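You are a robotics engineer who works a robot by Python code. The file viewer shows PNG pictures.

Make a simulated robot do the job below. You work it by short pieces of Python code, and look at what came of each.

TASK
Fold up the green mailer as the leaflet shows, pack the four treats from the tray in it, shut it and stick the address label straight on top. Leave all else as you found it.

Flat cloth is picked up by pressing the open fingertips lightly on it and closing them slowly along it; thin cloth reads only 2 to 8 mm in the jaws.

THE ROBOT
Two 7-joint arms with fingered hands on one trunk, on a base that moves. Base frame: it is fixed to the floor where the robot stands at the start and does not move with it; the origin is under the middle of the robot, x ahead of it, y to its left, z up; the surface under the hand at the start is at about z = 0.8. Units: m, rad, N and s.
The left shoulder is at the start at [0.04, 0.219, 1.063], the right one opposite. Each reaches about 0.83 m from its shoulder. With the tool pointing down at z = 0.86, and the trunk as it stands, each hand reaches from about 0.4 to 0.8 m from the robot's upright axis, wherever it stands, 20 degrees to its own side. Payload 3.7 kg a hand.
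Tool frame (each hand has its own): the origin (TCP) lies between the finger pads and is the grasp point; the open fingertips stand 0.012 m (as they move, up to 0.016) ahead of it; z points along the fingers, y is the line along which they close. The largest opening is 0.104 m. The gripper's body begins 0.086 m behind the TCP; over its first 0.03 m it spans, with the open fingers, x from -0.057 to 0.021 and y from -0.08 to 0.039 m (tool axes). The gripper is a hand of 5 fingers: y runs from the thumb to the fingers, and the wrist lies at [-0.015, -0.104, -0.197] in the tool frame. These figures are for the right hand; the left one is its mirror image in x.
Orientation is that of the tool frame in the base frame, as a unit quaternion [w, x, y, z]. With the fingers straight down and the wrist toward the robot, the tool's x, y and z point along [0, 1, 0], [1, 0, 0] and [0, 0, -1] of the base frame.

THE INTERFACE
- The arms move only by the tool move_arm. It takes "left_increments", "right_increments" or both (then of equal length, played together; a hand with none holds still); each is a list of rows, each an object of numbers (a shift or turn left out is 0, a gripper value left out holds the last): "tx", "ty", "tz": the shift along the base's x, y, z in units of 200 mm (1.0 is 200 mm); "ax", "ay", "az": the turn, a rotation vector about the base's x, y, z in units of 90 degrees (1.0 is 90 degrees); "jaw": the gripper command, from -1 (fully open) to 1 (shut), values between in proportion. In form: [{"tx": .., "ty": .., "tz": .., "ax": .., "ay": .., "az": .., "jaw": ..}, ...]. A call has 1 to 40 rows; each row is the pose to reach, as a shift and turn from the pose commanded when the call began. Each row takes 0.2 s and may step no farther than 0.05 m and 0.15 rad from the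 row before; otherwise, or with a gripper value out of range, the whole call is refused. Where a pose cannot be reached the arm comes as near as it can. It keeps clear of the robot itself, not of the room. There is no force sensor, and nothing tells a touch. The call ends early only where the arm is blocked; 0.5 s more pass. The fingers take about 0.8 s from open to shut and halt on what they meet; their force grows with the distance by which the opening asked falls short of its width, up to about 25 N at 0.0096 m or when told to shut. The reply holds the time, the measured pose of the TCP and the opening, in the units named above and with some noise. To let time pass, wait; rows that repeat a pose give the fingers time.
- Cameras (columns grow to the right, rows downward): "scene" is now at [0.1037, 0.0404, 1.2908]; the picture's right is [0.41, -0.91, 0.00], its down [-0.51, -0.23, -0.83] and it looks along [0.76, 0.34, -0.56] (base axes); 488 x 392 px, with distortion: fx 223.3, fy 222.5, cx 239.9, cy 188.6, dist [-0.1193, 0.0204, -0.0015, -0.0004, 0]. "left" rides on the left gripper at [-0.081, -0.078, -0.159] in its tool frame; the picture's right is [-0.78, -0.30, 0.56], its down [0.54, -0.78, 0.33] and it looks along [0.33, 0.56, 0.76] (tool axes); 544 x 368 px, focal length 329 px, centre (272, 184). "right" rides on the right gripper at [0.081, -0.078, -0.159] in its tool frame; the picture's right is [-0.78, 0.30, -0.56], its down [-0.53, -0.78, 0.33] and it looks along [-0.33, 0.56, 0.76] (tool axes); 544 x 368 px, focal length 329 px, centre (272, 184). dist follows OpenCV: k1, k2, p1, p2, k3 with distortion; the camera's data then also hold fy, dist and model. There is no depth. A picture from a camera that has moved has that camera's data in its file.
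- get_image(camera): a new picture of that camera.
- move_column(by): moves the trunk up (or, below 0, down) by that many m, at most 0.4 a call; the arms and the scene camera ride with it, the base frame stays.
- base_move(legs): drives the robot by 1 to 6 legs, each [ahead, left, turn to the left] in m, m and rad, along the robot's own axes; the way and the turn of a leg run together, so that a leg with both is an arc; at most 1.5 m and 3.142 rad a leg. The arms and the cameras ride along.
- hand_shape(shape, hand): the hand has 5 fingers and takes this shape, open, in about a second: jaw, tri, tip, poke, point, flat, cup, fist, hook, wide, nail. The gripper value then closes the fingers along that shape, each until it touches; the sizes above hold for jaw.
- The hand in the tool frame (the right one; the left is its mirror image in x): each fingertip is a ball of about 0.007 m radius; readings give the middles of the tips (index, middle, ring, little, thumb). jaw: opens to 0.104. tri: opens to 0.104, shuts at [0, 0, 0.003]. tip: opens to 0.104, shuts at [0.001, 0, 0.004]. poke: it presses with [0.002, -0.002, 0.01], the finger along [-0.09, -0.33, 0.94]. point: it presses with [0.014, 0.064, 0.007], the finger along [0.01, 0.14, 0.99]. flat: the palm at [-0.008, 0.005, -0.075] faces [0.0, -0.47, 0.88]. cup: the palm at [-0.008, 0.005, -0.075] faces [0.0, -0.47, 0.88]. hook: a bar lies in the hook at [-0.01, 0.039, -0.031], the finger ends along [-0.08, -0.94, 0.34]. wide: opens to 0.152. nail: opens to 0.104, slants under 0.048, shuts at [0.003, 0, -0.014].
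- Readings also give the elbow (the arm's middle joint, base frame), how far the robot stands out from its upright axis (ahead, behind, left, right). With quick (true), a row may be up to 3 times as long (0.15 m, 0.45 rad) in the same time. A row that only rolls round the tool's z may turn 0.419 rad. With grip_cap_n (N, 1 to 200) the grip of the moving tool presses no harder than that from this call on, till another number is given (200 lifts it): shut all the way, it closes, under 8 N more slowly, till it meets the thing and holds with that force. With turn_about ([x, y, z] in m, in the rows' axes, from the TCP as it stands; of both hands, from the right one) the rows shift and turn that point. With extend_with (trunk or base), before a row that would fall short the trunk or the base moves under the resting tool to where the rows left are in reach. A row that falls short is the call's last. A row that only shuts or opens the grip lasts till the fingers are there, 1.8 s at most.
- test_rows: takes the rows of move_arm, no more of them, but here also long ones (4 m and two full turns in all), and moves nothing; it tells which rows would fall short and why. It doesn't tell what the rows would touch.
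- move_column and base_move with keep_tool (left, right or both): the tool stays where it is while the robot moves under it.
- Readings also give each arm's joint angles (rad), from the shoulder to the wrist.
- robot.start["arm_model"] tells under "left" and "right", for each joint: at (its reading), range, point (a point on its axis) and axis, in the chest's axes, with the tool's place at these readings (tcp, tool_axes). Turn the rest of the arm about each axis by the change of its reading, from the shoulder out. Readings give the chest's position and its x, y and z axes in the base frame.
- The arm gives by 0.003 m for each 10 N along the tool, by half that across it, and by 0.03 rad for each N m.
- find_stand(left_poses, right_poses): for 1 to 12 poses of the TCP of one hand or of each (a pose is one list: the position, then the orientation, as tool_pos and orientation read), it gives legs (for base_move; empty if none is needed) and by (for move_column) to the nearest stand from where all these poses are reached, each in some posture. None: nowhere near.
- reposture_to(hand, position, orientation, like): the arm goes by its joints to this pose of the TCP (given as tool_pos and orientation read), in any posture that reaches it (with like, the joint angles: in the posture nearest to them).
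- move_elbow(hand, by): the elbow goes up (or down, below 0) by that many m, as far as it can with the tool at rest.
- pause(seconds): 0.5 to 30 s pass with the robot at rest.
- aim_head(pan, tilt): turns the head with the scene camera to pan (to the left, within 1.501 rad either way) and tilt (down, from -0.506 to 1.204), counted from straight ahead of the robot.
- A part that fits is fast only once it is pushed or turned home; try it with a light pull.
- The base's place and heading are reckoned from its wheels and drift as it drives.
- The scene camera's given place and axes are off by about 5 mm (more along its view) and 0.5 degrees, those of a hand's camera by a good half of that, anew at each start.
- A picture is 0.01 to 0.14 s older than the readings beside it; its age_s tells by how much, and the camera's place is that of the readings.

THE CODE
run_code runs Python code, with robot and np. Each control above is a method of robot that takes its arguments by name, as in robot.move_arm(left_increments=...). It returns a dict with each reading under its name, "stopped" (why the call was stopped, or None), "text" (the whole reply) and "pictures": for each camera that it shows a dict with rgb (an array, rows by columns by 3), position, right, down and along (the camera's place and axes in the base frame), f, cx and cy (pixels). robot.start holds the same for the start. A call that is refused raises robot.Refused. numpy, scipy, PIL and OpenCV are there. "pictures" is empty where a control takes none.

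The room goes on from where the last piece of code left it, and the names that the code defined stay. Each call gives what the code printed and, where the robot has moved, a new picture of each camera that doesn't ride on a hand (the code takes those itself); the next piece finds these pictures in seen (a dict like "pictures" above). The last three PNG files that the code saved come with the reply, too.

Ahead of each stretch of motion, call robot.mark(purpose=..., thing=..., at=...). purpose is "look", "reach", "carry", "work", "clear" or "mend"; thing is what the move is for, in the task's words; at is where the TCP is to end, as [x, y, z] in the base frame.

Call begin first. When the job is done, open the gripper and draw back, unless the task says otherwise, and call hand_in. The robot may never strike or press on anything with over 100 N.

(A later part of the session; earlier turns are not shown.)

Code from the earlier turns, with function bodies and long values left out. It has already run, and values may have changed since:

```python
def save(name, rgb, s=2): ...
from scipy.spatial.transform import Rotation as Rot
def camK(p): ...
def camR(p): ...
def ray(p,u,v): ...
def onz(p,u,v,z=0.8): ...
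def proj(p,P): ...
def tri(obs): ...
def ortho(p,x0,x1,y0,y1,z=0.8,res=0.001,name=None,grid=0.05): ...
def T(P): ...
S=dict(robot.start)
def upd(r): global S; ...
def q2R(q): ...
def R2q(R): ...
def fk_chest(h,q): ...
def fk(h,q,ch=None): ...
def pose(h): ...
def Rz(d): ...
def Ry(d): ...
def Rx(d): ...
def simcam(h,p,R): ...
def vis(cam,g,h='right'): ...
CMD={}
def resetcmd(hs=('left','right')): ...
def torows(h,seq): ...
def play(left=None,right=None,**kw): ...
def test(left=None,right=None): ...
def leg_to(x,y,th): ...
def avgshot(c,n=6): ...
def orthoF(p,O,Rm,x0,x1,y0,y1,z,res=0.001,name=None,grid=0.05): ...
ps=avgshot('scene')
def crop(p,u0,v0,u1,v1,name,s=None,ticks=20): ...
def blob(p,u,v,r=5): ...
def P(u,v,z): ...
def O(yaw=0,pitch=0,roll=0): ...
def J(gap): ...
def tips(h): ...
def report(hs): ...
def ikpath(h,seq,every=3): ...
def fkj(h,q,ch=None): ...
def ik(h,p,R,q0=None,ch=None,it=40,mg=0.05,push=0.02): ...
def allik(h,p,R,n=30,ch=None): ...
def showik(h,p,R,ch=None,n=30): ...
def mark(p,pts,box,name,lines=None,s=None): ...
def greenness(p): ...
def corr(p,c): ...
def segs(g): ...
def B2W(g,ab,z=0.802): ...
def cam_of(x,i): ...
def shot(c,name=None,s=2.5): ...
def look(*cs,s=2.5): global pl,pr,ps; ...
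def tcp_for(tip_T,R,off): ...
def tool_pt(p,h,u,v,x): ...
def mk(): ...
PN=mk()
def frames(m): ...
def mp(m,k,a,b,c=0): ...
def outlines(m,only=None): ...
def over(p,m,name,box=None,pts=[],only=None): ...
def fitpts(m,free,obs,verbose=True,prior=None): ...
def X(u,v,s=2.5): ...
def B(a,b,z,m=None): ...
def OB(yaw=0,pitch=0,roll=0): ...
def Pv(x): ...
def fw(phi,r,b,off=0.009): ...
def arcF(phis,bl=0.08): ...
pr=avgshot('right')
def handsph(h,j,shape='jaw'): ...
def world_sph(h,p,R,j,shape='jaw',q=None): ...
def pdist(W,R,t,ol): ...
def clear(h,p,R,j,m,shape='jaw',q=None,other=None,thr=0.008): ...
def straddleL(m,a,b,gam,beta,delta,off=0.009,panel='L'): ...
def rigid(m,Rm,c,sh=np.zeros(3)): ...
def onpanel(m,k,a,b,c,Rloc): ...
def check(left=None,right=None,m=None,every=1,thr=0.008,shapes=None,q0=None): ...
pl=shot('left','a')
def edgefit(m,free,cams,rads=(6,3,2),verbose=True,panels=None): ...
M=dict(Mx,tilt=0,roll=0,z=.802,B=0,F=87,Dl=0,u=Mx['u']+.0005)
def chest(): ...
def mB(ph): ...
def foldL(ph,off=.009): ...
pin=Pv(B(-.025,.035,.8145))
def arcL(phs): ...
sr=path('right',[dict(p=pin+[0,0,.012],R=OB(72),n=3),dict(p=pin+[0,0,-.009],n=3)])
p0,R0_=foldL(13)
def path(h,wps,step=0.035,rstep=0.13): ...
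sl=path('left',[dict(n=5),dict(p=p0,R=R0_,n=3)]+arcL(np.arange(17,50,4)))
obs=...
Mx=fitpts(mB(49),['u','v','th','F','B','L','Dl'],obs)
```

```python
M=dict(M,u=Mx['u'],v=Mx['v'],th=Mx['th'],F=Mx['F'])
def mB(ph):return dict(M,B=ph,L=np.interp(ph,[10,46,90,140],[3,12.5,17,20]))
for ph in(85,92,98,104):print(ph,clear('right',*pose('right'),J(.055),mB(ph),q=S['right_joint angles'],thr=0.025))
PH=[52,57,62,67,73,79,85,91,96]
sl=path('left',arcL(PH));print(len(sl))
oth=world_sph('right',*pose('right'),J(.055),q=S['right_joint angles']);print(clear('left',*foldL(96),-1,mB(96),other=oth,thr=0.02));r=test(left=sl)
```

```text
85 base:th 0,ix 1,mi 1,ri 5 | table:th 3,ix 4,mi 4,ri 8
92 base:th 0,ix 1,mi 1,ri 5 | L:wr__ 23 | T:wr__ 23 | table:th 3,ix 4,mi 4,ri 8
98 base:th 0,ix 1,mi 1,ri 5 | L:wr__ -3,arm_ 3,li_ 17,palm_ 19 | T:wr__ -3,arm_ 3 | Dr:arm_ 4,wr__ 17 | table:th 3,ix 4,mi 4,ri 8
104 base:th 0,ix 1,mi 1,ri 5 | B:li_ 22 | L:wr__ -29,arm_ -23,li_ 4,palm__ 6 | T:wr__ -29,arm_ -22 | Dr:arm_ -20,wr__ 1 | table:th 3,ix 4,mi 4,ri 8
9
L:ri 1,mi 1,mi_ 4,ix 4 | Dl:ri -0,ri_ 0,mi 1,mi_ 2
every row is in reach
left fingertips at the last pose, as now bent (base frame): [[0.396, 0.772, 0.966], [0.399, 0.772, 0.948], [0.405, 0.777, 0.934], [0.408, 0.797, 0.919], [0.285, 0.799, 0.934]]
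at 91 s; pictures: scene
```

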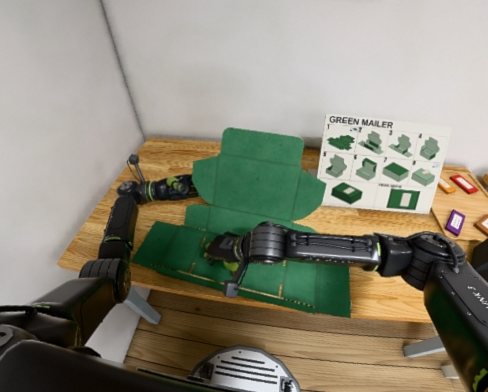

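```python
def mB2(ph):return dict(M,B=ph,L=np.interp(ph,[50,75,100,140],[0,9,12,11]))
def foldL2(ph,off=.009):
    return straddleL(mB2(ph),np.interp(ph,[50,85,125],[.226,.218,.195]),np.interp(ph,[50,85,125],[.118,.112,.10]),np.interp(ph,[60,120],[0,-5]),np.interp(ph,[75,100,138],[24,38,64]),np.interp(ph,[60,140],[0,14]),off)
PH2=[50,60,70,80,90,100,110,120,130,139]
s2=[(*foldL2(ph),-1) for ph in PH2]
pin2,R2_=Pv(B(-.002,-.262,.8145)),OB(28,0,0);j2=J(.09)
q0=ik('right',pin2,R2_,[1.1,0.9,-1.6,2.1,0.6,-1,1.0])[0]
Q=check(s2,[(pin2,R2_,j2)]*len(s2),lambda i:mB2(PH2[i]),thr=0.008,q0={'right':q0})
Rp_,tp_=frames(M)['base'];n,W,r=world_sph('right',pin2,R2_,j2);print([(k,np.round(((W[i]-tp_)@Rp_)[:2],3)) for i,k in enumerate(n) if k in('ix','mi','ri','th')])
```

```text
l 0 [0.705 0.637 0.949]   L:ix 1,mi 1,ix_ 3,ri 4 | Dl:ix 1,mi 1,ix_ 1,mi_ 2
r 0 [0.515 0.247 0.814]   Rr:ix 7 | Ir:ix 0,mi 0,th 0,ri 4 | table:ix 3,mi 3,th 3,ri 7
l 1 [0.672 0.639 0.956]   L:ix 1,mi 1,ix_ 2,mi_ 3 | Dl:ix_ 1,ix 1,mi 1,mi_ 2
r 1 [0.515 0.247 0.814]   Rr:ix 7 | Ir:ix 0,mi 0,th 0,ri 4 | table:ix 3,mi 3,th 3,ri 7
l 2 [0.64  0.64  0.958]   L:mi 1,ix 2,ix_ 2,ri 2 | Dl:mi 1,ix_ 2,ix 2,mi_ 2
r 2 [0.515 0.247 0.814]   Rr:ix 7 | Ir:ix 0,mi 0,th 0,ri 4 | table:ix 3,mi 3,th 3,ri 7
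l 3 [0.612 0.644 0.954]   L:mi 1,ri 2,ix 2,ix_ 2 | Dl:ri 2,mi 2,ix_ 2,mi_ 2
r 3 [0.515 0.247 0.814]   Rr:ix 7 | Ir:ix 0,mi 0,th 0,ri 4 | table:ix 3,mi 3,th 3,ri 7
l 4 [0.589 0.648 0.945]   L:mi 1,ri 2,ix 3,mi_ 3 | Dl:ri 2,mi_ 3,ri_ 3,mi 3
r 4 [0.515 0.247 0.814]   Rr:ix 7 | Ir:ix 0,mi 0,th 0,ri 4 | table:ix 3,mi 3,th 3,ri 7
l 5 [0.569 0.651 0.931]  [ 0.43  0.44  0.07  1.17  1.9  -1.89 -0.19] L:mi 1,ri 1,ix 3,ri_ 3 | Dl:ri 3,ri_ 3,mi_ 4,mi 5
r 5 [0.515 0.247 0.814]   Rr:ix 7 | Ir:ix 0,mi 0,th 0,ri 4 | table:ix 3,mi 3,th 3,ri 7
l 6 [0.555 0.654 0.917]  [ 0.45  0.47 -0.01  1.16  1.9  -1.94 -0.35] L:mi 1,ri 1,ix 4,ri_ 4 | Dl:ri_ 4,ri 4,mi_ 6,mi 7
r 6 [0.515 0.247 0.814]   Rr:ix 7 | Ir:ix 0,mi 0,th 0,ri 4 | table:ix 3,mi 3,th 3,ri 7
l 7 [0.545 0.657 0.901]  [ 0.47  0.52 -0.11  1.18  1.9  -1.95 -0.51] L:mi 1,ri 1,ri_ 4,ix 4 | Dl:ri_ 6,ri 7
r 7 [0.515 0.247 0.814]   Rr:ix 7 | Ir:ix 0,mi 0,th 0,ri 4 | table:ix 3,mi 3,th 3,ri 7
l 8 [0.536 0.66  0.887]  [ 0.48  0.56 -0.2   1.23  1.87 -1.94 -0.65] B:ri 7 | L:ri 1,mi 1,ri_ 4,ix 4 | Dl:ri_ 7,ri 8
r 8 [0.515 0.247 0.814]   Rr:ix 7 | Ir:ix 0,mi 0,th 0,ri 4 | table:ix 3,mi 3,th 3,ri 7
l 9 [0.527 0.663 0.875]  [ 0.46  0.61 -0.25  1.31  1.85 -1.91 -0.76] B:ri 7 | L:ri 0,mi 1,ri_ 4,mi_ 5 | Dl:ri_ 8,ri 8
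r 9 [0.515 0.247 0.814]  [ 0.95  1.18 -1.62  2.33  0.36 -0.93  1.11] Rr:ix 7 | Ir:ix 0,mi 0,th 0,ri 4 | table:ix 3,mi 3,th 3,ri 7
[('ix', array([ 0.041, -0.232])), ('mi', array([ 0.049, -0.247])), ('ri', array([ 0.057, -0.262])), ('th', array([-0.049, -0.287]))]
at 91 s; pictures: none, as the robot has not moved
```

```python
def foldL2(ph,off=.009):
    return straddleL(mB2(ph),np.interp(ph,[50,85,125],[.226,.218,.197]),np.interp(ph,[50,85,125],[.118,.112,.10]),np.interp(ph,[60,120],[0,-3]),np.interp(ph,[80,105,138],[24,36,62]),np.interp(ph,[55,100,140],[0,20,30]),off)
play(left=path('left',arcL([52,57,62,67,73,79,85,90,93])))
ps=shot('scene','a');pl=shot('left')
def arcL2(phs):return [dict(zip(('p','R'),foldL2(ph)),n=1) for ph in phs]
play(left=path('left',arcL([86,78])+arcL2([73,65,57,50,46])));look('left','scene')
s2=[(*foldL2(ph),-1) for ph in PH2];Q=check(s2,None,lambda i:mB2(PH2[i]),thr=-0.001)
for ph in(110,125,139):print(clear('left',*foldL2(ph),-1,mB2(ph),thr=0.012))
```

```text
left T [0.5689 0.6497 0.9513] err mm [ 1.8 -1.4  2.2] rot [-0.2 -0.4  0.2] gap 0.1011 q [ 0.26  0.35  0.28  1.39  1.9  -1.75 -0.01] elb [0.3  0.78 0.9 ]
    index [0.6118 0.6201 0.9663] thumb [0.5173 0.6764 0.9406] tool [-0.0055, 0.0538, 0.0039] [-0.0004, -0.0591, 0.0025]
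left T [0.7159 0.6353 0.9459] err mm [ 1.2 -1.1  1.7] rot [-0.  -0.1  0.1] gap 0.1031 q [ 0.83  0.37 -0.06  0.6   1.68 -1.75  0.61] elb [0.44 0.78 1.  ]
    index [0.7514 0.6062 0.9169] thumb [0.6788 0.6608 0.9843] tool [-0.0055, 0.0539, 0.004] [-0.0004, -0.0591, 0.0025]
l 4 [0.589 0.645 0.953]   L:ri -2 | Dl:ri -1
l 5 [0.567 0.648 0.941]   L:ri -3,ri_ -1 | Dl:ri_ -1
l 6 [0.552 0.652 0.926]  [ 0.38  0.47  0.02  1.2   1.97 -1.89 -0.12] L:ri -3,ri_ -1
l 7 [0.541 0.655 0.909]  [ 0.44  0.51 -0.11  1.14  1.98 -1.95 -0.3 ] L:ri -3
l 8 [0.532 0.659 0.894]  [ 0.51  0.58 -0.31  1.11  2.02 -1.95 -0.5 ] L:ri -4
l 9 [0.524 0.663 0.881]  [ 0.55  0.62 -0.41  1.13  2.   -1.95 -0.63] L:ri -4,ri_ -1
B:li 2,li_ 3 | L:ri -3,ri_ -1,li 0,mi 1 | EBl:li_ 5,li 6 | Dl:li -0,ri_ -0,li_ 1,ri 2
B:li 0,li_ 3,ri_ 7,ri 7 | L:ri -4,ri_ -1,li 0,mi 1 | EBl:li_ 6,li 8 | Dl:li 2,ri_ 3,li_ 3,ri 6
B:li -0,li_ 3,ri_ 7,ri 7 | L:ri -4,ri_ -1,li -0,mi 1 | EBl:li_ 8,li 10 | Dl:li 3,ri_ 4,li_ 4,ri 6
at 96 s; pictures: scene, a.png, left.png, scene.png
```

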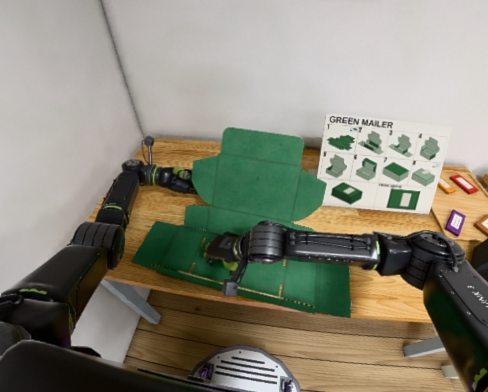

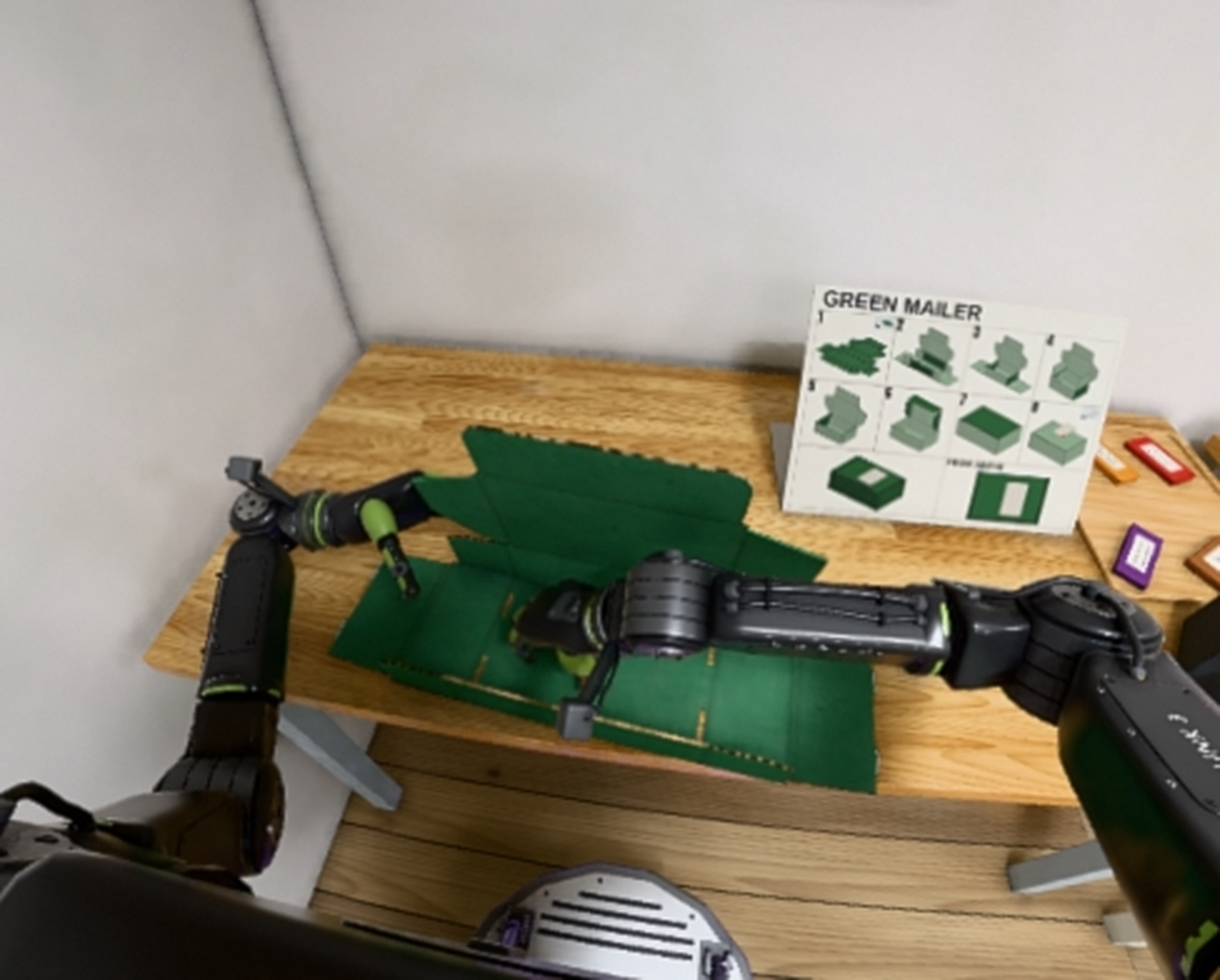

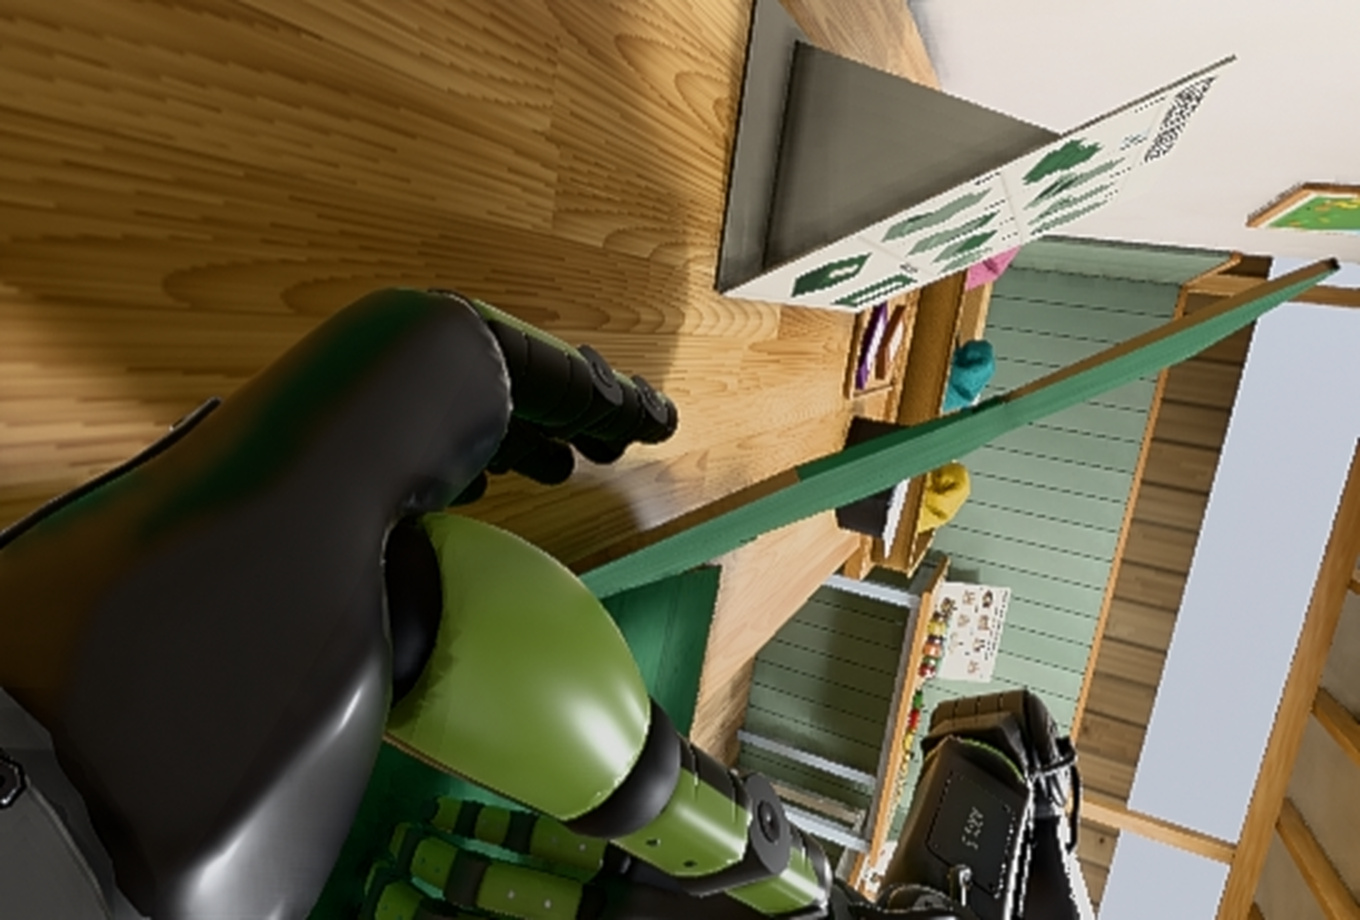

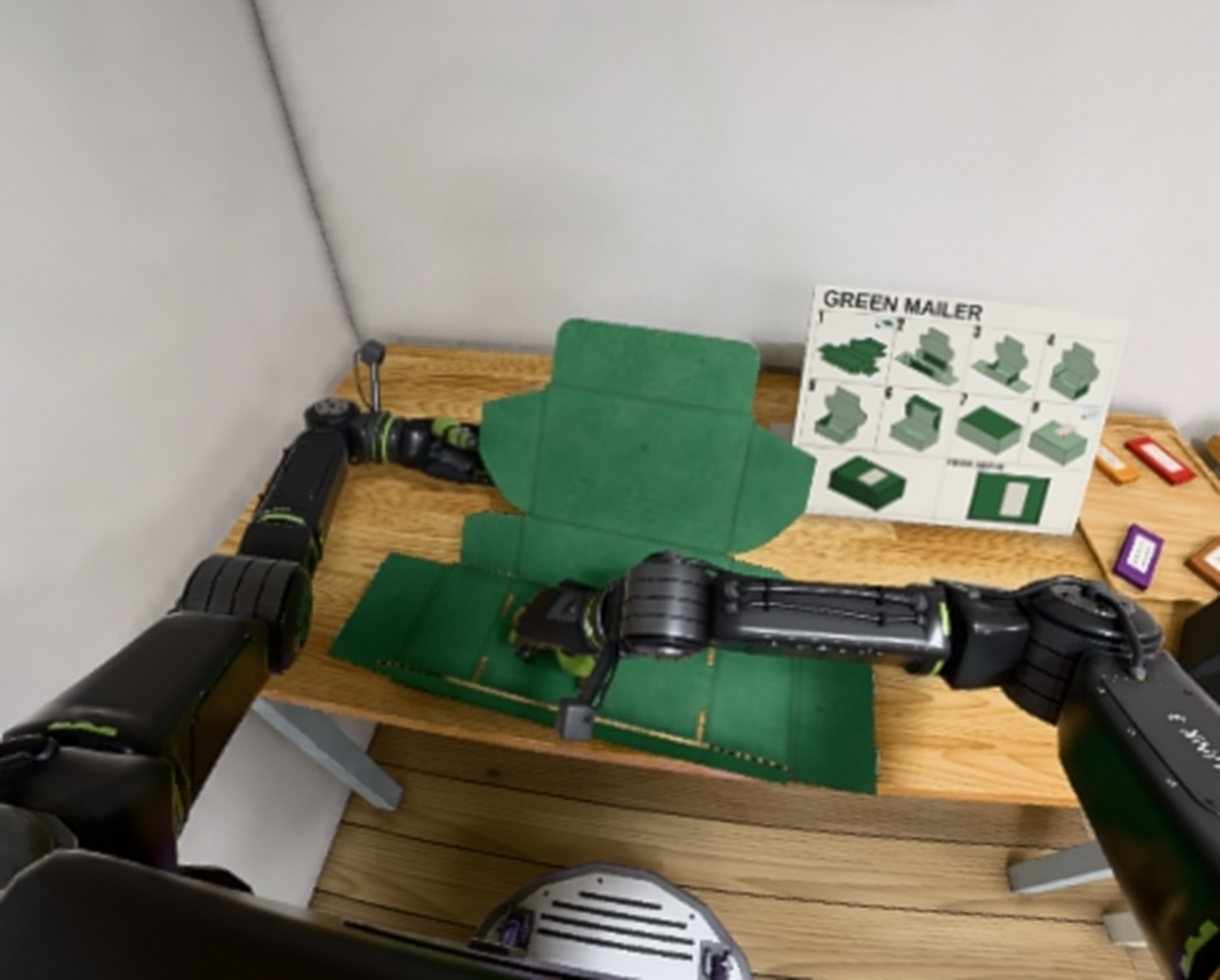

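```python
obs=[(pl,'L',.32,.114,*X(1003,399)),(pl,'Dl',.292,.19,*X(797,472)),(pl,'T',.399,.093,*X(1335,264)),(ps,'L',.32,.114,*X(548,384)),(ps,'L',.32,-.114,*X(753,418)),(ps,'L',.1655,-.12,*X(731,553)),(ps,'L',.1655,.12,*X(530,514))]
Mx=fitpts(mB(52),['B','L','Dl'],obs)
def foldL2(ph,off=.011):
    return straddleL(mB2(ph),np.interp(ph,[50,85,125],[.226,.218,.197]),np.interp(ph,[50,85,125],[.118,.112,.10]),np.interp(ph,[60,130],[0,-18]),np.interp(ph,[80,105,138],[24,36,60]),np.interp(ph,[55,100,140],[0,14,20]),off)
pin2,R2_=Pv(B(0.002,-.258,.8145)),OB(28,0,0);j2=J(.088)
sr=path('right',[dict(p=pin+[0,0,.025],n=2),dict(p=pin2+[0,0,.02],R=R2_,j=j2,n=8),dict(p=pin2+[0,0,-.011],n=3)])
check(None,sr,Mx,thr=0.006)
PH2=[54,62,70,78,86,93,100,106,112,118,124,130,135,140]
s2=[(*foldL2(ph),-1) for ph in PH2];Q=check(s2,[sr[-1]],lambda i:mB2(PH2[i]),thr=0.0,q0={'right':q0})
for ph in(110,125,140):print(clear('left',*foldL2(ph),-1,mB2(ph),thr=0.012))
sl=path('left',[dict(n=len(sr))]+arcL2(PH2));r=test(left=sl,right=sr)
```

```text
{'B': 54.8479, 'L': 0.5175, 'Dl': 2.0828} [-5.6  2.2  2.7 -1.2  2.7 -1.1  0.4  1.5 -1.5  0.8 -1.2  0.6 -0.5  0.2]
r 11 [0.519 0.251 0.814]   Rr:ix 4 | Ir:ix -0,mi -0,th -0,ri 4 | table:ix 3,mi 3,th 3
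r 12 [0.519 0.251 0.803]  [ 0.83  1.15 -1.5   2.29  0.35 -0.93  1.08] Rr:ix 2,ix_ 2 | Ir:th -8,ri -7,ix_ -6,mi_ -6 | table:ix -8,mi -8,th -8,ri -4
r 0 [0.519 0.251 0.803]  [ 0.94  1.15 -1.63  2.29  0.33 -0.92  1.13] Ir:th -8,ri -7,ix_ -6,mi_ -6 | table:ix -8,mi -8,th -8,ri -4
r 1 [0.519 0.251 0.803]   Ir:th -8,ri -7,ix_ -6,mi_ -6 | table:ix -8,mi -8,th -8,ri -4
r 2 [0.519 0.251 0.803]   Ir:th -8,ri -7,ix_ -6,mi_ -6 | table:ix -8,mi -8,th -8,ri -4
r 3 [0.519 0.251 0.803]   Ir:th -8,ri -7,ix_ -6,mi_ -6 | table:ix -8,mi -8,th -8,ri -4
r 4 [0.519 0.251 0.803]   Ir:th -8,ri -7,ix_ -6,mi_ -6 | table:ix -8,mi -8,th -8,ri -4
r 5 [0.519 0.251 0.803]   Ir:th -8,ri -7,ix_ -6,mi_ -6 | table:ix -8,mi -8,th -8,ri -4
r 6 [0.519 0.251 0.803]   Ir:th -8,ri -7,ix_ -6,mi_ -6 | table:ix -8,mi -8,th -8,ri -4
r 7 [0.519 0.251 0.803]   Ir:th -8,ri -7,ix_ -6,mi_ -6 | table:ix -8,mi -8,th -8,ri -4
r 8 [0.519 0.251 0.803]   Ir:th -8,ri -7,ix_ -6,mi_ -6 | table:ix -8,mi -8,th -8,ri -4
r 9 [0.519 0.251 0.803]   Ir:th -8,ri -7,ix_ -6,mi_ -6 | table:ix -8,mi -8,th -8,ri -4
r 10 [0.519 0.251 0.803]   Ir:th -8,ri -7,ix_ -6,mi_ -6 | table:ix -8,mi -8,th -8,ri -4
r 11 [0.519 0.251 0.803]   Ir:th -8,ri -7,ix_ -6,mi_ -6 | table:ix -8,mi -8,th -8,ri -4
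r 12 [0.519 0.251 0.803]   Ir:th -8,ri -7,ix_ -6,mi_ -6 | table:ix -8,mi -8,th -8,ri -4
l 13 [0.514 0.658 0.884]  [ 0.31  0.68 -0.16  1.56  1.82 -1.74 -0.49] 
r 13 [0.519 0.251 0.803]   Ir:th -8,ri -7,ix_ -6,mi_ -6 | table:ix -8,mi -8,th -8,ri -4
B:li 9,li_ 11 | L:ri 1,mi 3,ri_ 3,mi_ 6 | EBl:li 12 | Dl:ri 3,ri_ 3,li 7,mi_ 8
B:li 8,ri 10,li_ 11,ri_ 12 | L:ri 1,mi 3,ri_ 4,mi_ 6 | EBl:li 10,li_ 12 | Dl:ri 5,ri_ 5,li 8,th_ 8
B:li 8,ri 10,li_ 12,ri_ 12 | L:ri 1,mi 3,ri_ 5,mi_ 7 | EFl:th 3,th_ 9 | EBl:li 11 | Dl:ri 5,ri_ 6,th_ 7,li 8
every row is in reach
left fingertips at the last pose, as now bent (base frame): [[0.33, 0.738, 0.894], [0.342, 0.742, 0.883], [0.354, 0.75, 0.874], [0.368, 0.771, 0.875], [0.254, 0.82, 0.877]]
right fingertips at the last pose, as now bent (base frame): [[0.445, 0.422, 0.799], [0.456, 0.408, 0.799], [0.466, 0.396, 0.803], [0.478, 0.387, 0.815], [0.395, 0.372, 0.8]]
at 96 s; pictures: scene
```

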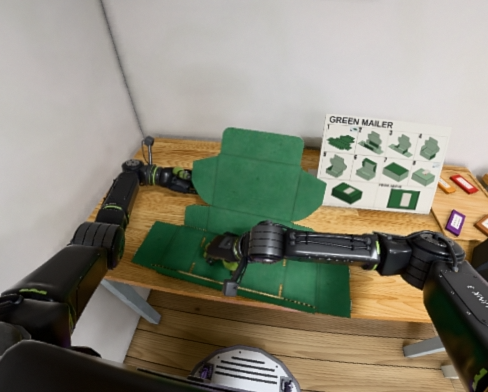

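```python
robot.mark(purpose='reach',thing='right side flap of the green mailer (hold it down)',at=pin2.tolist())
play(right=sr)
robot.mark(purpose='work',thing='back wall of the green mailer (fold past upright)',at=foldL2(139)[0].tolist())
play(left=path('left',arcL2([54,62,70,77,83,89,95,101,107,113,119])));report(['right']);look('left','right','scene')
```

```text
right T [0.5222 0.2513 0.8133] err mm [3.2 0.7 9.8] rot [ 0.  -0.8  0.1] gap 0.0869 q [ 0.85  1.17 -1.5   2.31  0.37 -0.93  1.06] elb [ 0.31 -0.06  1.09]
    index [0.5673 0.277  0.8093] thumb [0.474  0.2306 0.8097] tool [0.0067, 0.0514, 0.0047] [-0.0007, -0.0525, 0.0029]
left T [0.5403 0.6507 0.9166] err mm [ 1.5 -0.1  1.7] rot [-0.1 -0.4  0.1] gap 0.1039 q [ 0.35  0.6  -0.08  1.43  1.89 -1.77 -0.25] elb [0.32 0.84 0.94]
    index [0.5735 0.6019 0.927 ] thumb [0.5008 0.694  0.9093] tool [-0.0061, 0.0595, 0.0035] [-0.0004, -0.0591, 0.0025]
right T [0.5224 0.2503 0.8135] err mm [ 3.3 -0.3 10. ] rot [ 0.  -0.8  0.2] gap 0.0866 q [ 0.85  1.17 -1.5   2.31  0.37 -0.93  1.06] elb [ 0.31 -0.06  1.09]
    index [0.5656 0.2751 0.8102] thumb [0.4742 0.2295 0.8099] tool [0.0064, 0.0494, 0.0039] [-0.0007, -0.0525, 0.0029]
at 103 s; pictures: scene, left.png, right.png, scene.png
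```

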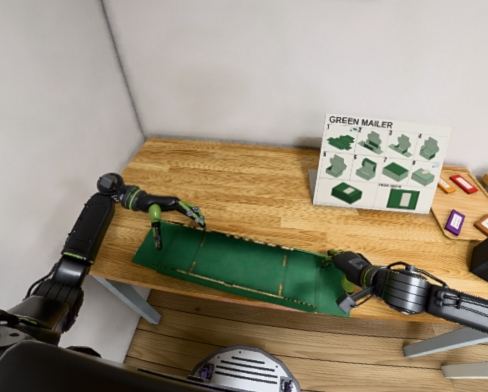

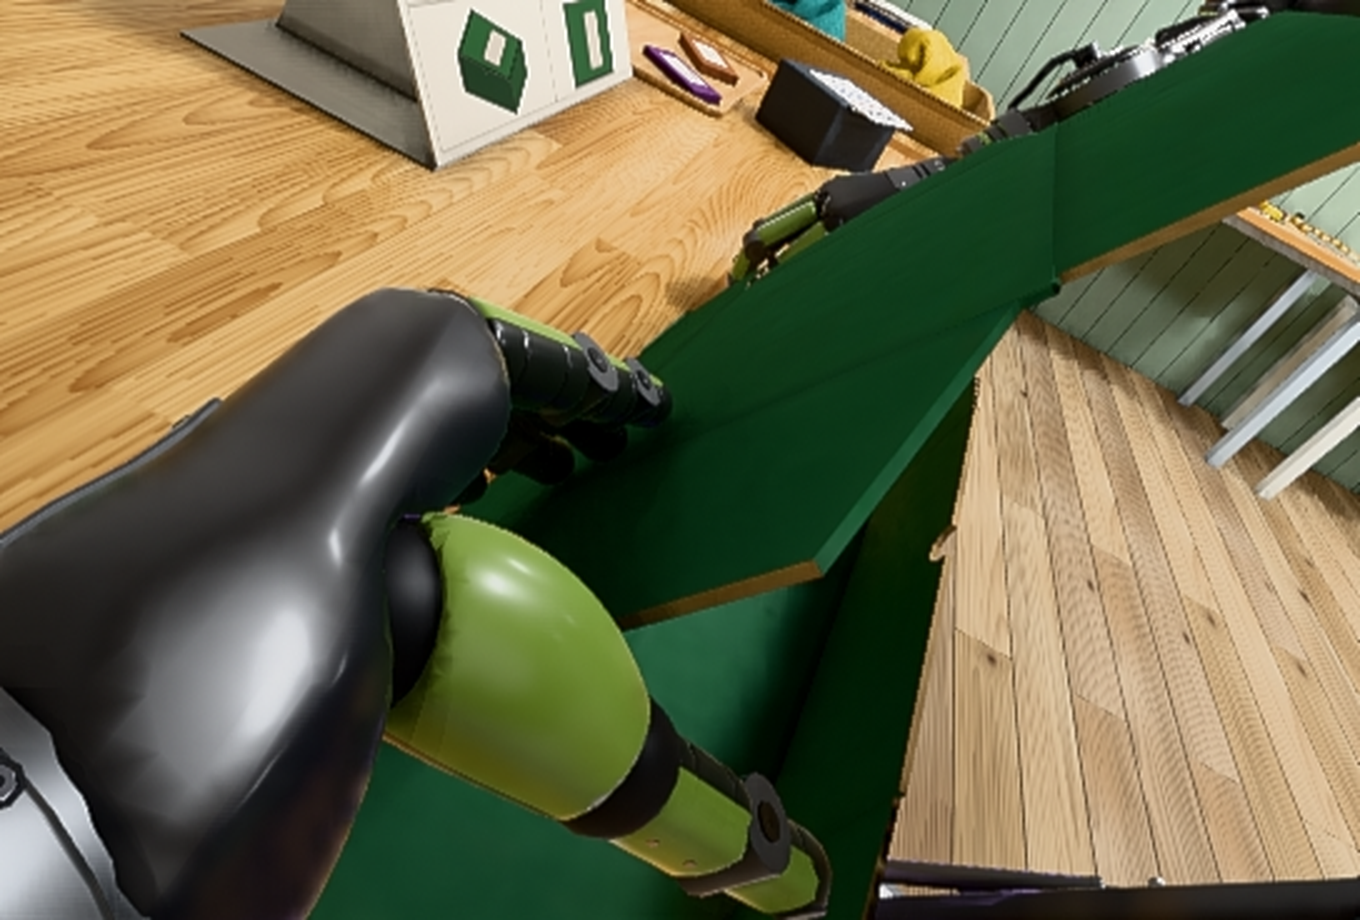

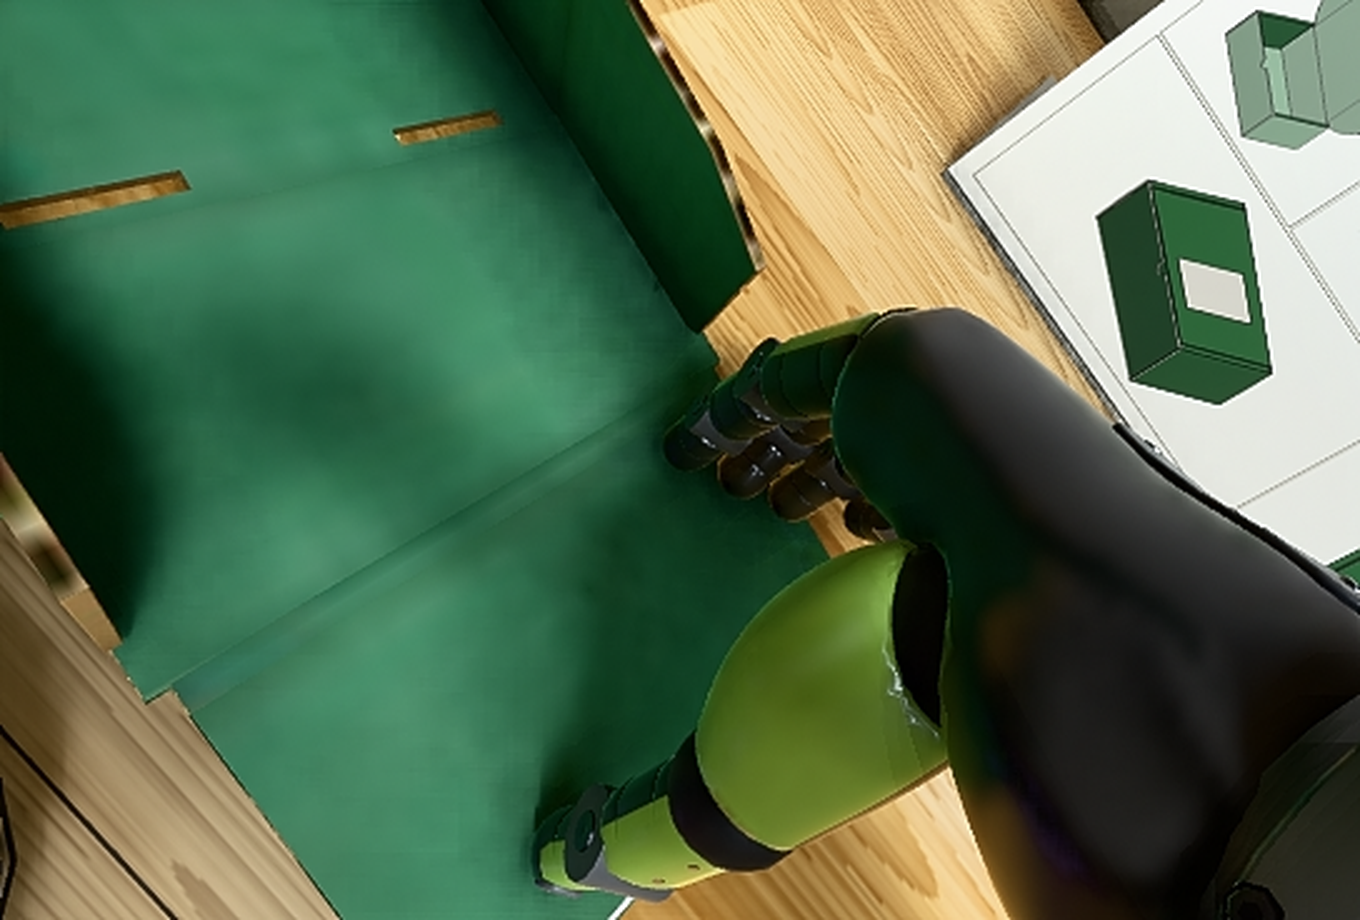

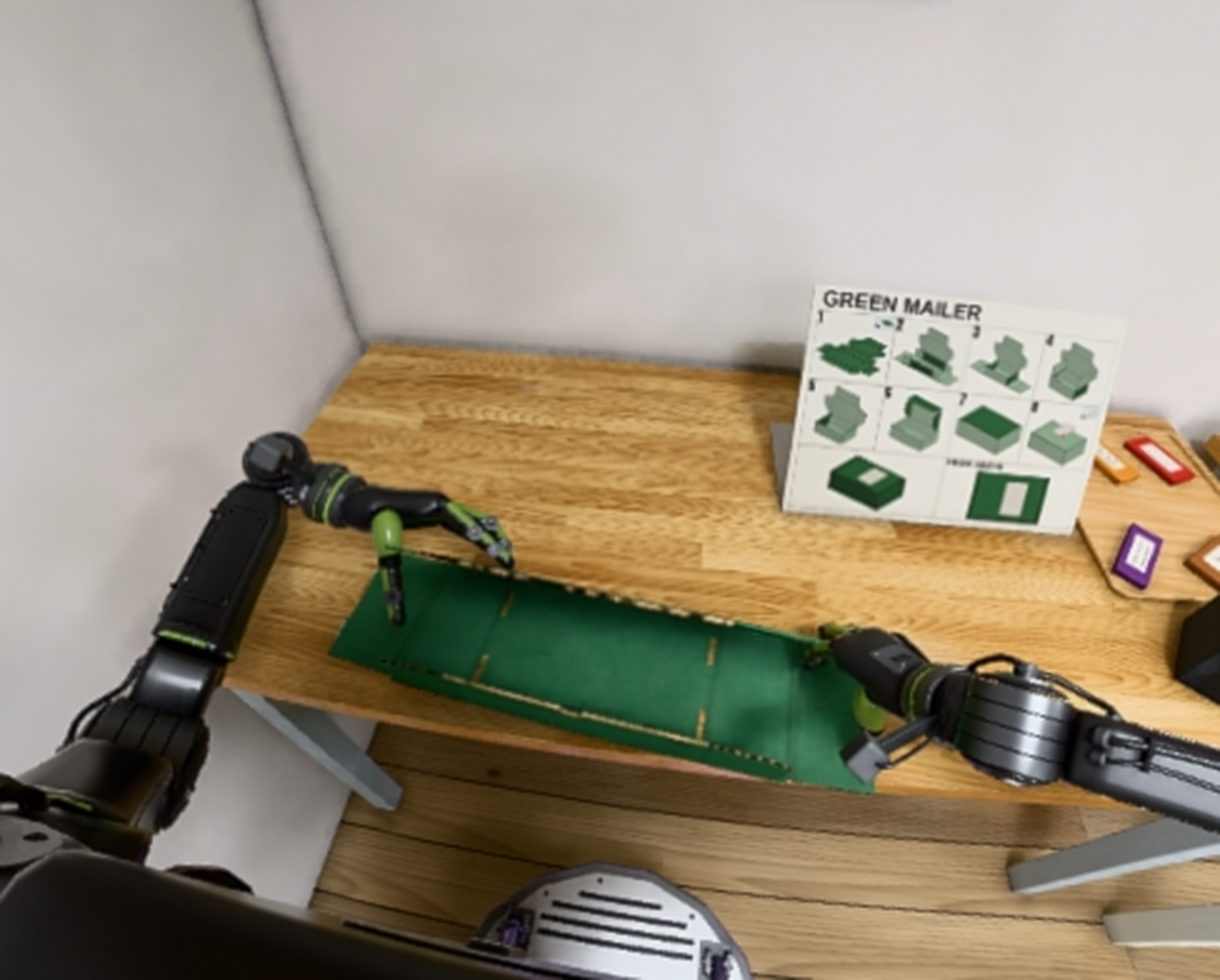

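```python
obs=[(pr,'B',.146,-.202,*X(759,266)),(pr,'B',.159,-.179,*X(714,145)),(pr,'Sr',.083,-.213,*X(718,362)),(pr,'Sr',-.083,-.213,*X(146,702)),(pr,'base',.0432,-.1226,*X(447,128)),(pl,'L',.32,.114,*X(1058,285)),(pl,'Dl',.292,.19,*X(818,568)),(ps,'Il',-.075,.2988,*X(330,655))]
Mx=fitpts(mB2(119),['u','v','th','B','L','Dl'],obs)
play(left=path('left',arcL2([125,131,137,141])));look('left','right')
```

```text
{'u': 0.5408, 'v': 0.5084, 'th': -5.3662, 'B': 118.8945, 'L': 1.8072, 'Dl': 0.9101} [-0.9 -2.1 -0.   0.6  0.4 -1.1 -0.7  0.9 -0.5 -0.4 -6.8  3.4  3.9 -2.4 -0.4 -0.2]
left T [0.5134 0.6574 0.8853] err mm [ 0.8 -0.4  3. ] rot [-0.7 -0.9  0. ] gap 0.1039 q [ 0.3   0.68 -0.15  1.57  1.82 -1.74 -0.51] elb [0.3  0.86 0.95]
    index [0.535  0.6025 0.8963] thumb [0.4842 0.7077 0.8748] tool [-0.0061, 0.0595, 0.0035] [-0.0004, -0.0591, 0.0025]
at 104 s; pictures: scene, left.png, right.png
```

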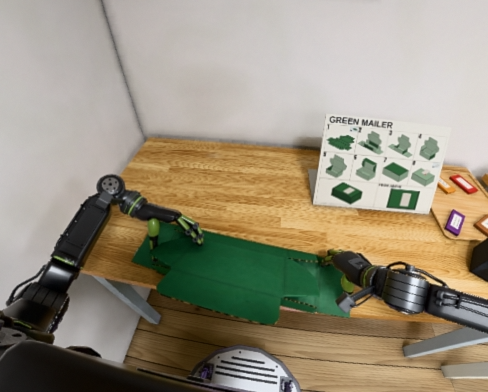

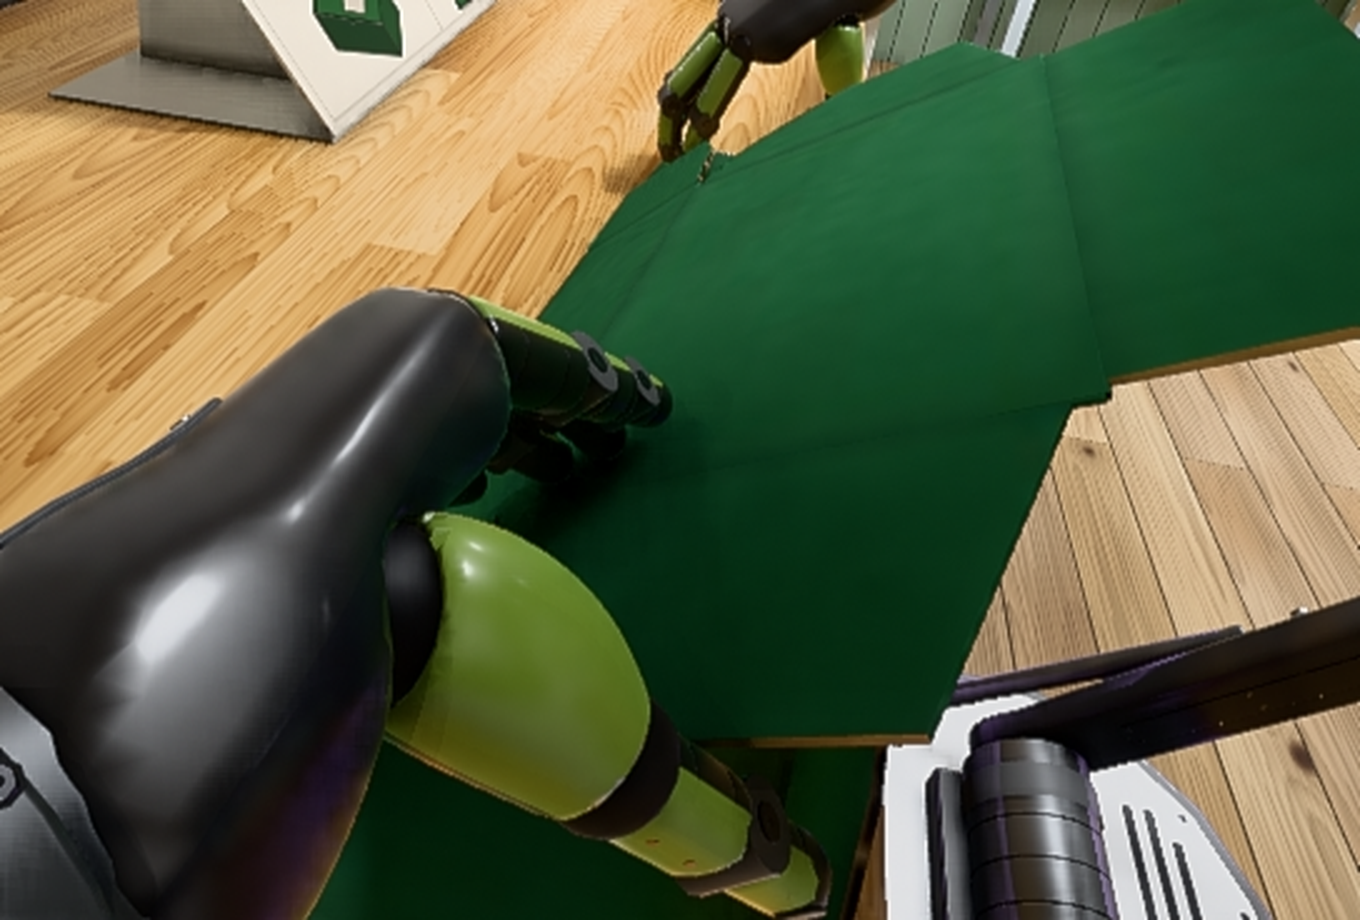

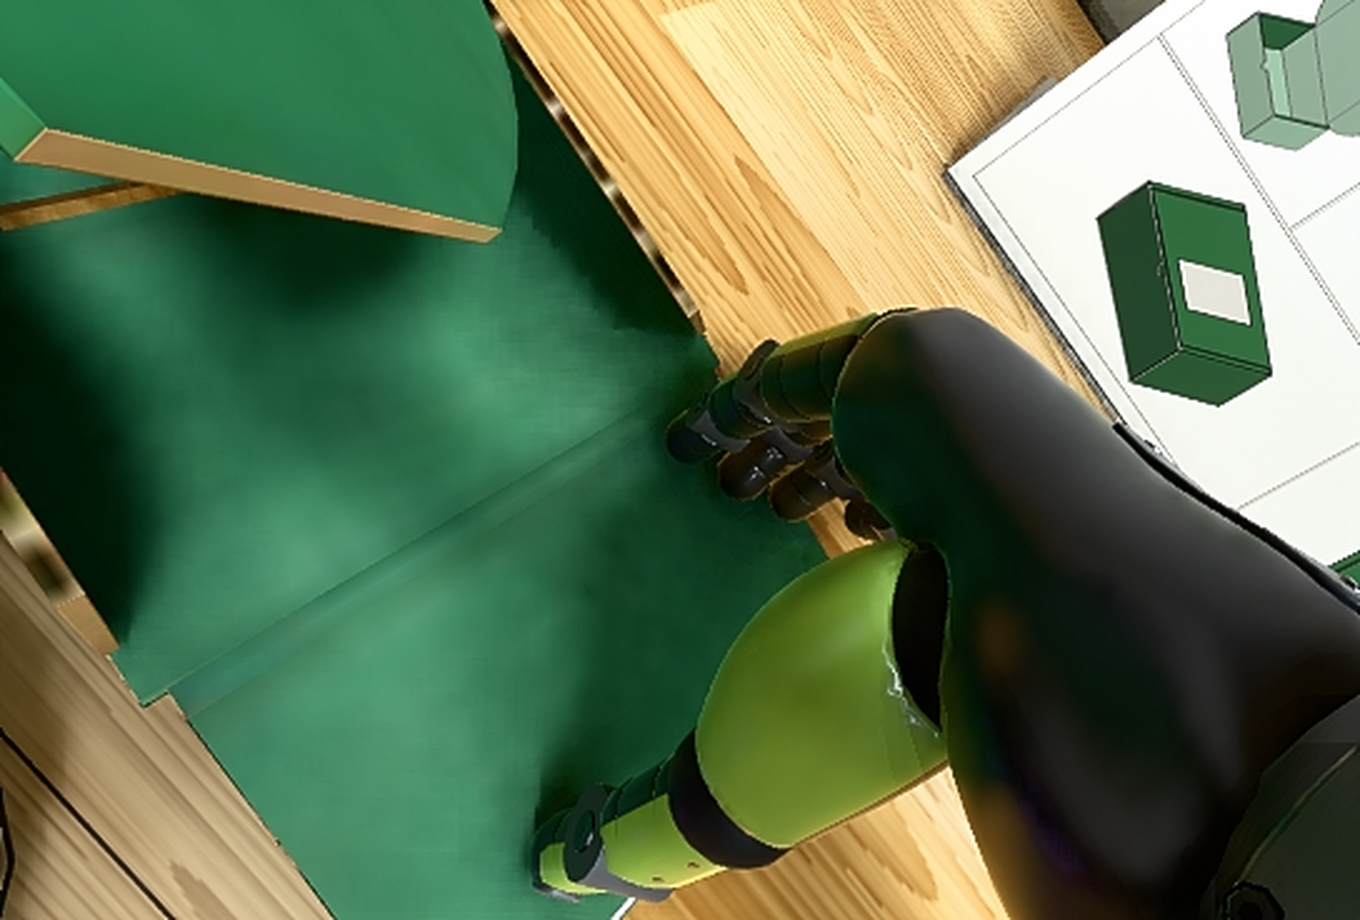

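```python
obs=[(pr,'B',(.162,-.1255),(.159,-.179),*X(505,30)),(pr,'B',(.162,-.1255),(.159,-.179),*X(600,172)),(pr,'L',.292,-.19,*X(496,234)),(pr,'L',.317,-.1165,*X(32,145)),(pl,'L',.32,.114,*X(1110,392)),(pl,'L',.292,.19,*X(932,740)),(pl,'L',.32,-.114,*X(1042,56))]
Mx=fitpts(dict(Mx,B=138,L=8),['B','L'],obs);over(pr,Mx,'a')
```

```text
{'B': 90.52, 'L': 99.4053} [  84.4   86.5  -51.4   44.6  -73.2  -87.1 -116.9   84.  -114.8   36.   -63.6   71.4]
at 104 s; pictures: a.png
```

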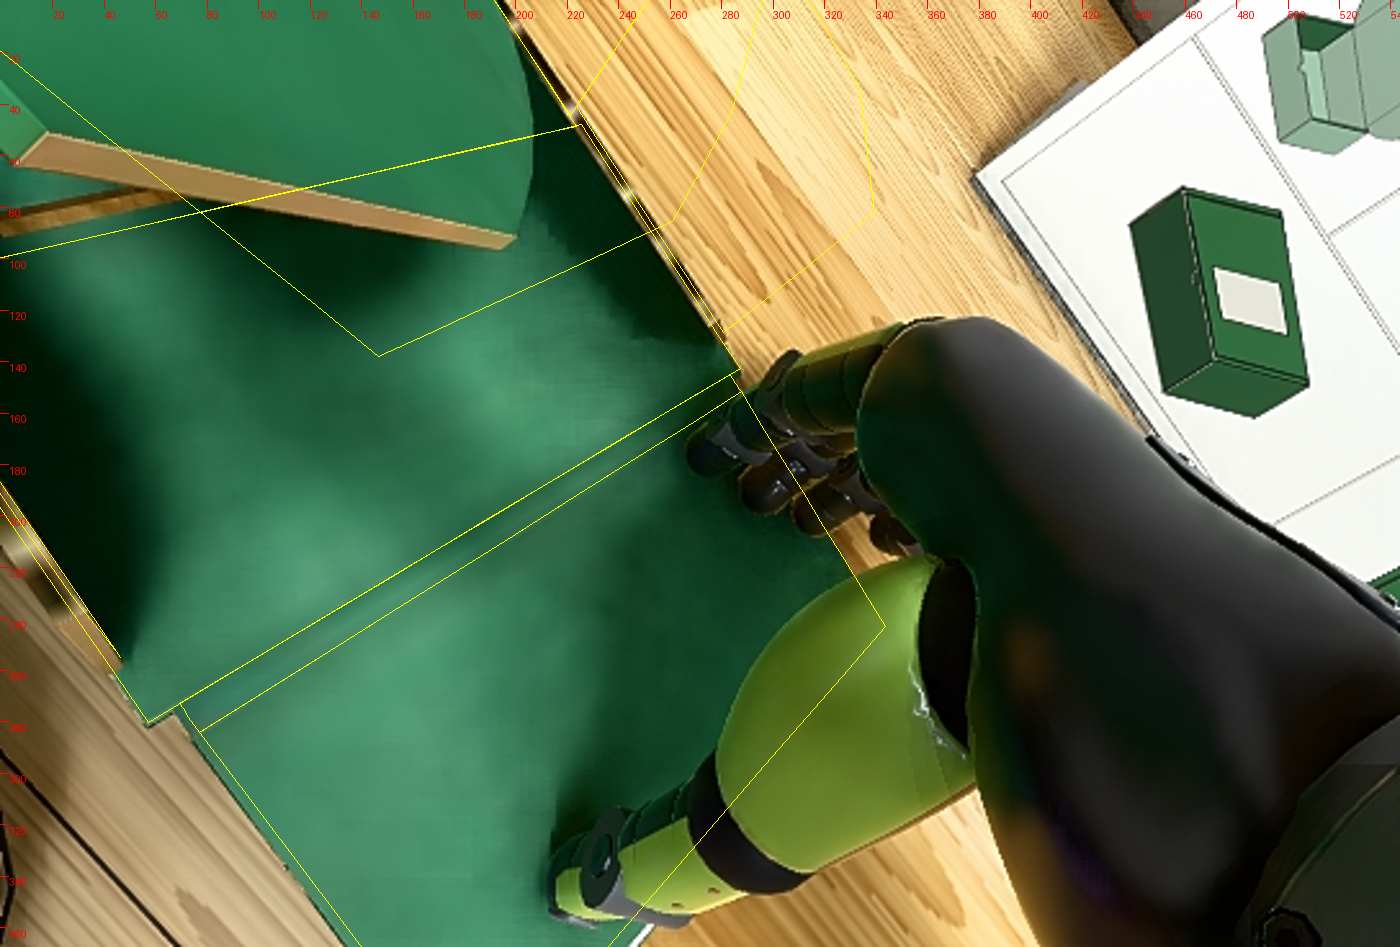

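```python
print(M); print(PN)
report(['left','right'])
look('left','right','scene')
```

```text
{'u': np.float64(0.5425011040292445), 'v': np.float64(0.5075289474874793), 'th': np.float64(-5.663972978697198), 'F': np.float64(82.948696222822), 'tilt': 0, 'roll': 0, 'z': 0.802, 'B': 0, 'Dl': 0}
{'base': (None, None, None, [(-0.081, -0.129), (-0.081, 0.129), (0.081, 0.129), (0.081, -0.129)]), 'F': ('base', (-0.081, 0), (-1, 0), [(-0.081, -0.1255), (-0.1643, -0.1255), (-0.1643, -0.011), (-0.157, -0.007), (-0.155, 0), (-0.157, 0.007), (-0.1643, 0.011), (-0.1643, 0.1255), (-0.081, 0.1255)]), 'B': ('base', (0.081, 0), (1, 0), [(0.081, -0.1255), (0.1655, -0.1255), (0.1655, 0.1255), (0.081, 0.1255)]), 'L': ('B', (0.1655, 0), (1, 0), [(0.1655, -0.1165), (0.323, -0.1165), (0.323, 0.1165), (0.1655, 0.1165)]), 'T': ('L', (0.323, 0), (1, 0), [(0.323, -0.111), (0.38, -0.111), (0.393, -0.106), (0.399, -0.093), (0.399, 0.093), (0.393, 0.106), (0.38, 0.111), (0.323, 0.111)]), 'EFl': ('F', (0, 0.1255), (0, 1), [(-0.085, 0.1255), (-0.162, 0.1255), (-0.159, 0.179), (-0.146, 0.202), (-0.085, 0.202)]), 'EBl': ('B', (0, 0.1255), (0, 1), [(0.085, 0.1255), (0.162, 0.1255), (0.159, 0.179), (0.146, 0.202), (0.085, 0.202)]), 'Sl': ('base', (0, 0.129), (0, 1), [(-0.083, 0.129), (-0.083, 0.213), (0.083, 0.213), (0.083, 0.129)]), 'Rl': ('Sl', (0, 0.213), (0, 1), [(-0.078, 0.213), (-0.078, 0.219), (0.078, 0.219), (0.078, 0.213)]), 'Il': ('Rl', (0, 0.219), (0, 1), [(-0.078, 0.219), (-0.075, 0.2988), (0.075, 0.2988), (0.078, 0.219)]), 'Dl': ('L', (0, 0.1165), (0, 1), [(0.167, 0.1165), (0.172, 0.137), (0.186, 0.157), (0.21, 0.176), (0.236, 0.19), (0.292, 0.19), (0.317, 0.1165)]), 'EFr': ('F', (0, -0.1255), (0, -1), [(-0.085, -0.1255), (-0.162, -0.1255), (-0.159, -0.179), (-0.146, -0.202), (-0.085, -0.202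)]), 'EBr': ('B', (0, -0.1255), (0, -1), [(0.085, -0.1255), (0.162, -0.1255), (0.159, -0.179), (0.146, -0.202), (0.085, -0.202)]), 'Sr': ('base', (0, -0.129), (0, -1), [(-0.083, -0.129), (-0.083, -0.213), (0.083, -0.213), (0.083, -0.129)]), 'Rr': ('Sr', (0, -0.213), (0, -1), [(-0.078, -0.213), (-0.078, -0.219), (0.078, -0.219), (0.078, -0.213)]), 'Ir': ('Rr', (0, -0.219), (0, -1), [(-0.078, -0.219), (-0.075, -0.2988), (0.075, -0.2988), (0.078, -0.219)]), 'Dr': ('L', (0, -0.1165), (0, -1), [(0.167, -0.1165), (0.172, -0.137), (0.186, -0.157), (0.21, -0.176), (0.236, -0.19), (0.292, -0.19), (0.317, -0.1165)])}
left T [0.5134 0.6574 0.8853] err mm [ 0.8 -0.4  3. ] rot [-0.7 -0.9  0. ] gap 0.1039 q [ 0.3   0.68 -0.15  1.57  1.82 -1.74 -0.51] elb [0.3  0.86 0.95]
    index [0.535  0.6025 0.8963] thumb [0.4842 0.7077 0.8748] tool [-0.0061, 0.0595, 0.0035] [-0.0004, -0.0591, 0.0025]
right T [0.5218 0.2526 0.8136] err mm [ 2.8  2.1 10.1] rot [ 0.  -0.8  0.2] gap 0.0876 q [ 0.85  1.16 -1.5   2.3   0.37 -0.93  1.06] elb [ 0.31 -0.06  1.09]
    index [0.5672 0.2775 0.811 ] thumb [0.4737 0.2319 0.81  ] tool [0.0056, 0.0514, 0.0033] [-0.0007, -0.0525, 0.0029]
at 104 s; pictures: left.png, right.png, scene.png
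```

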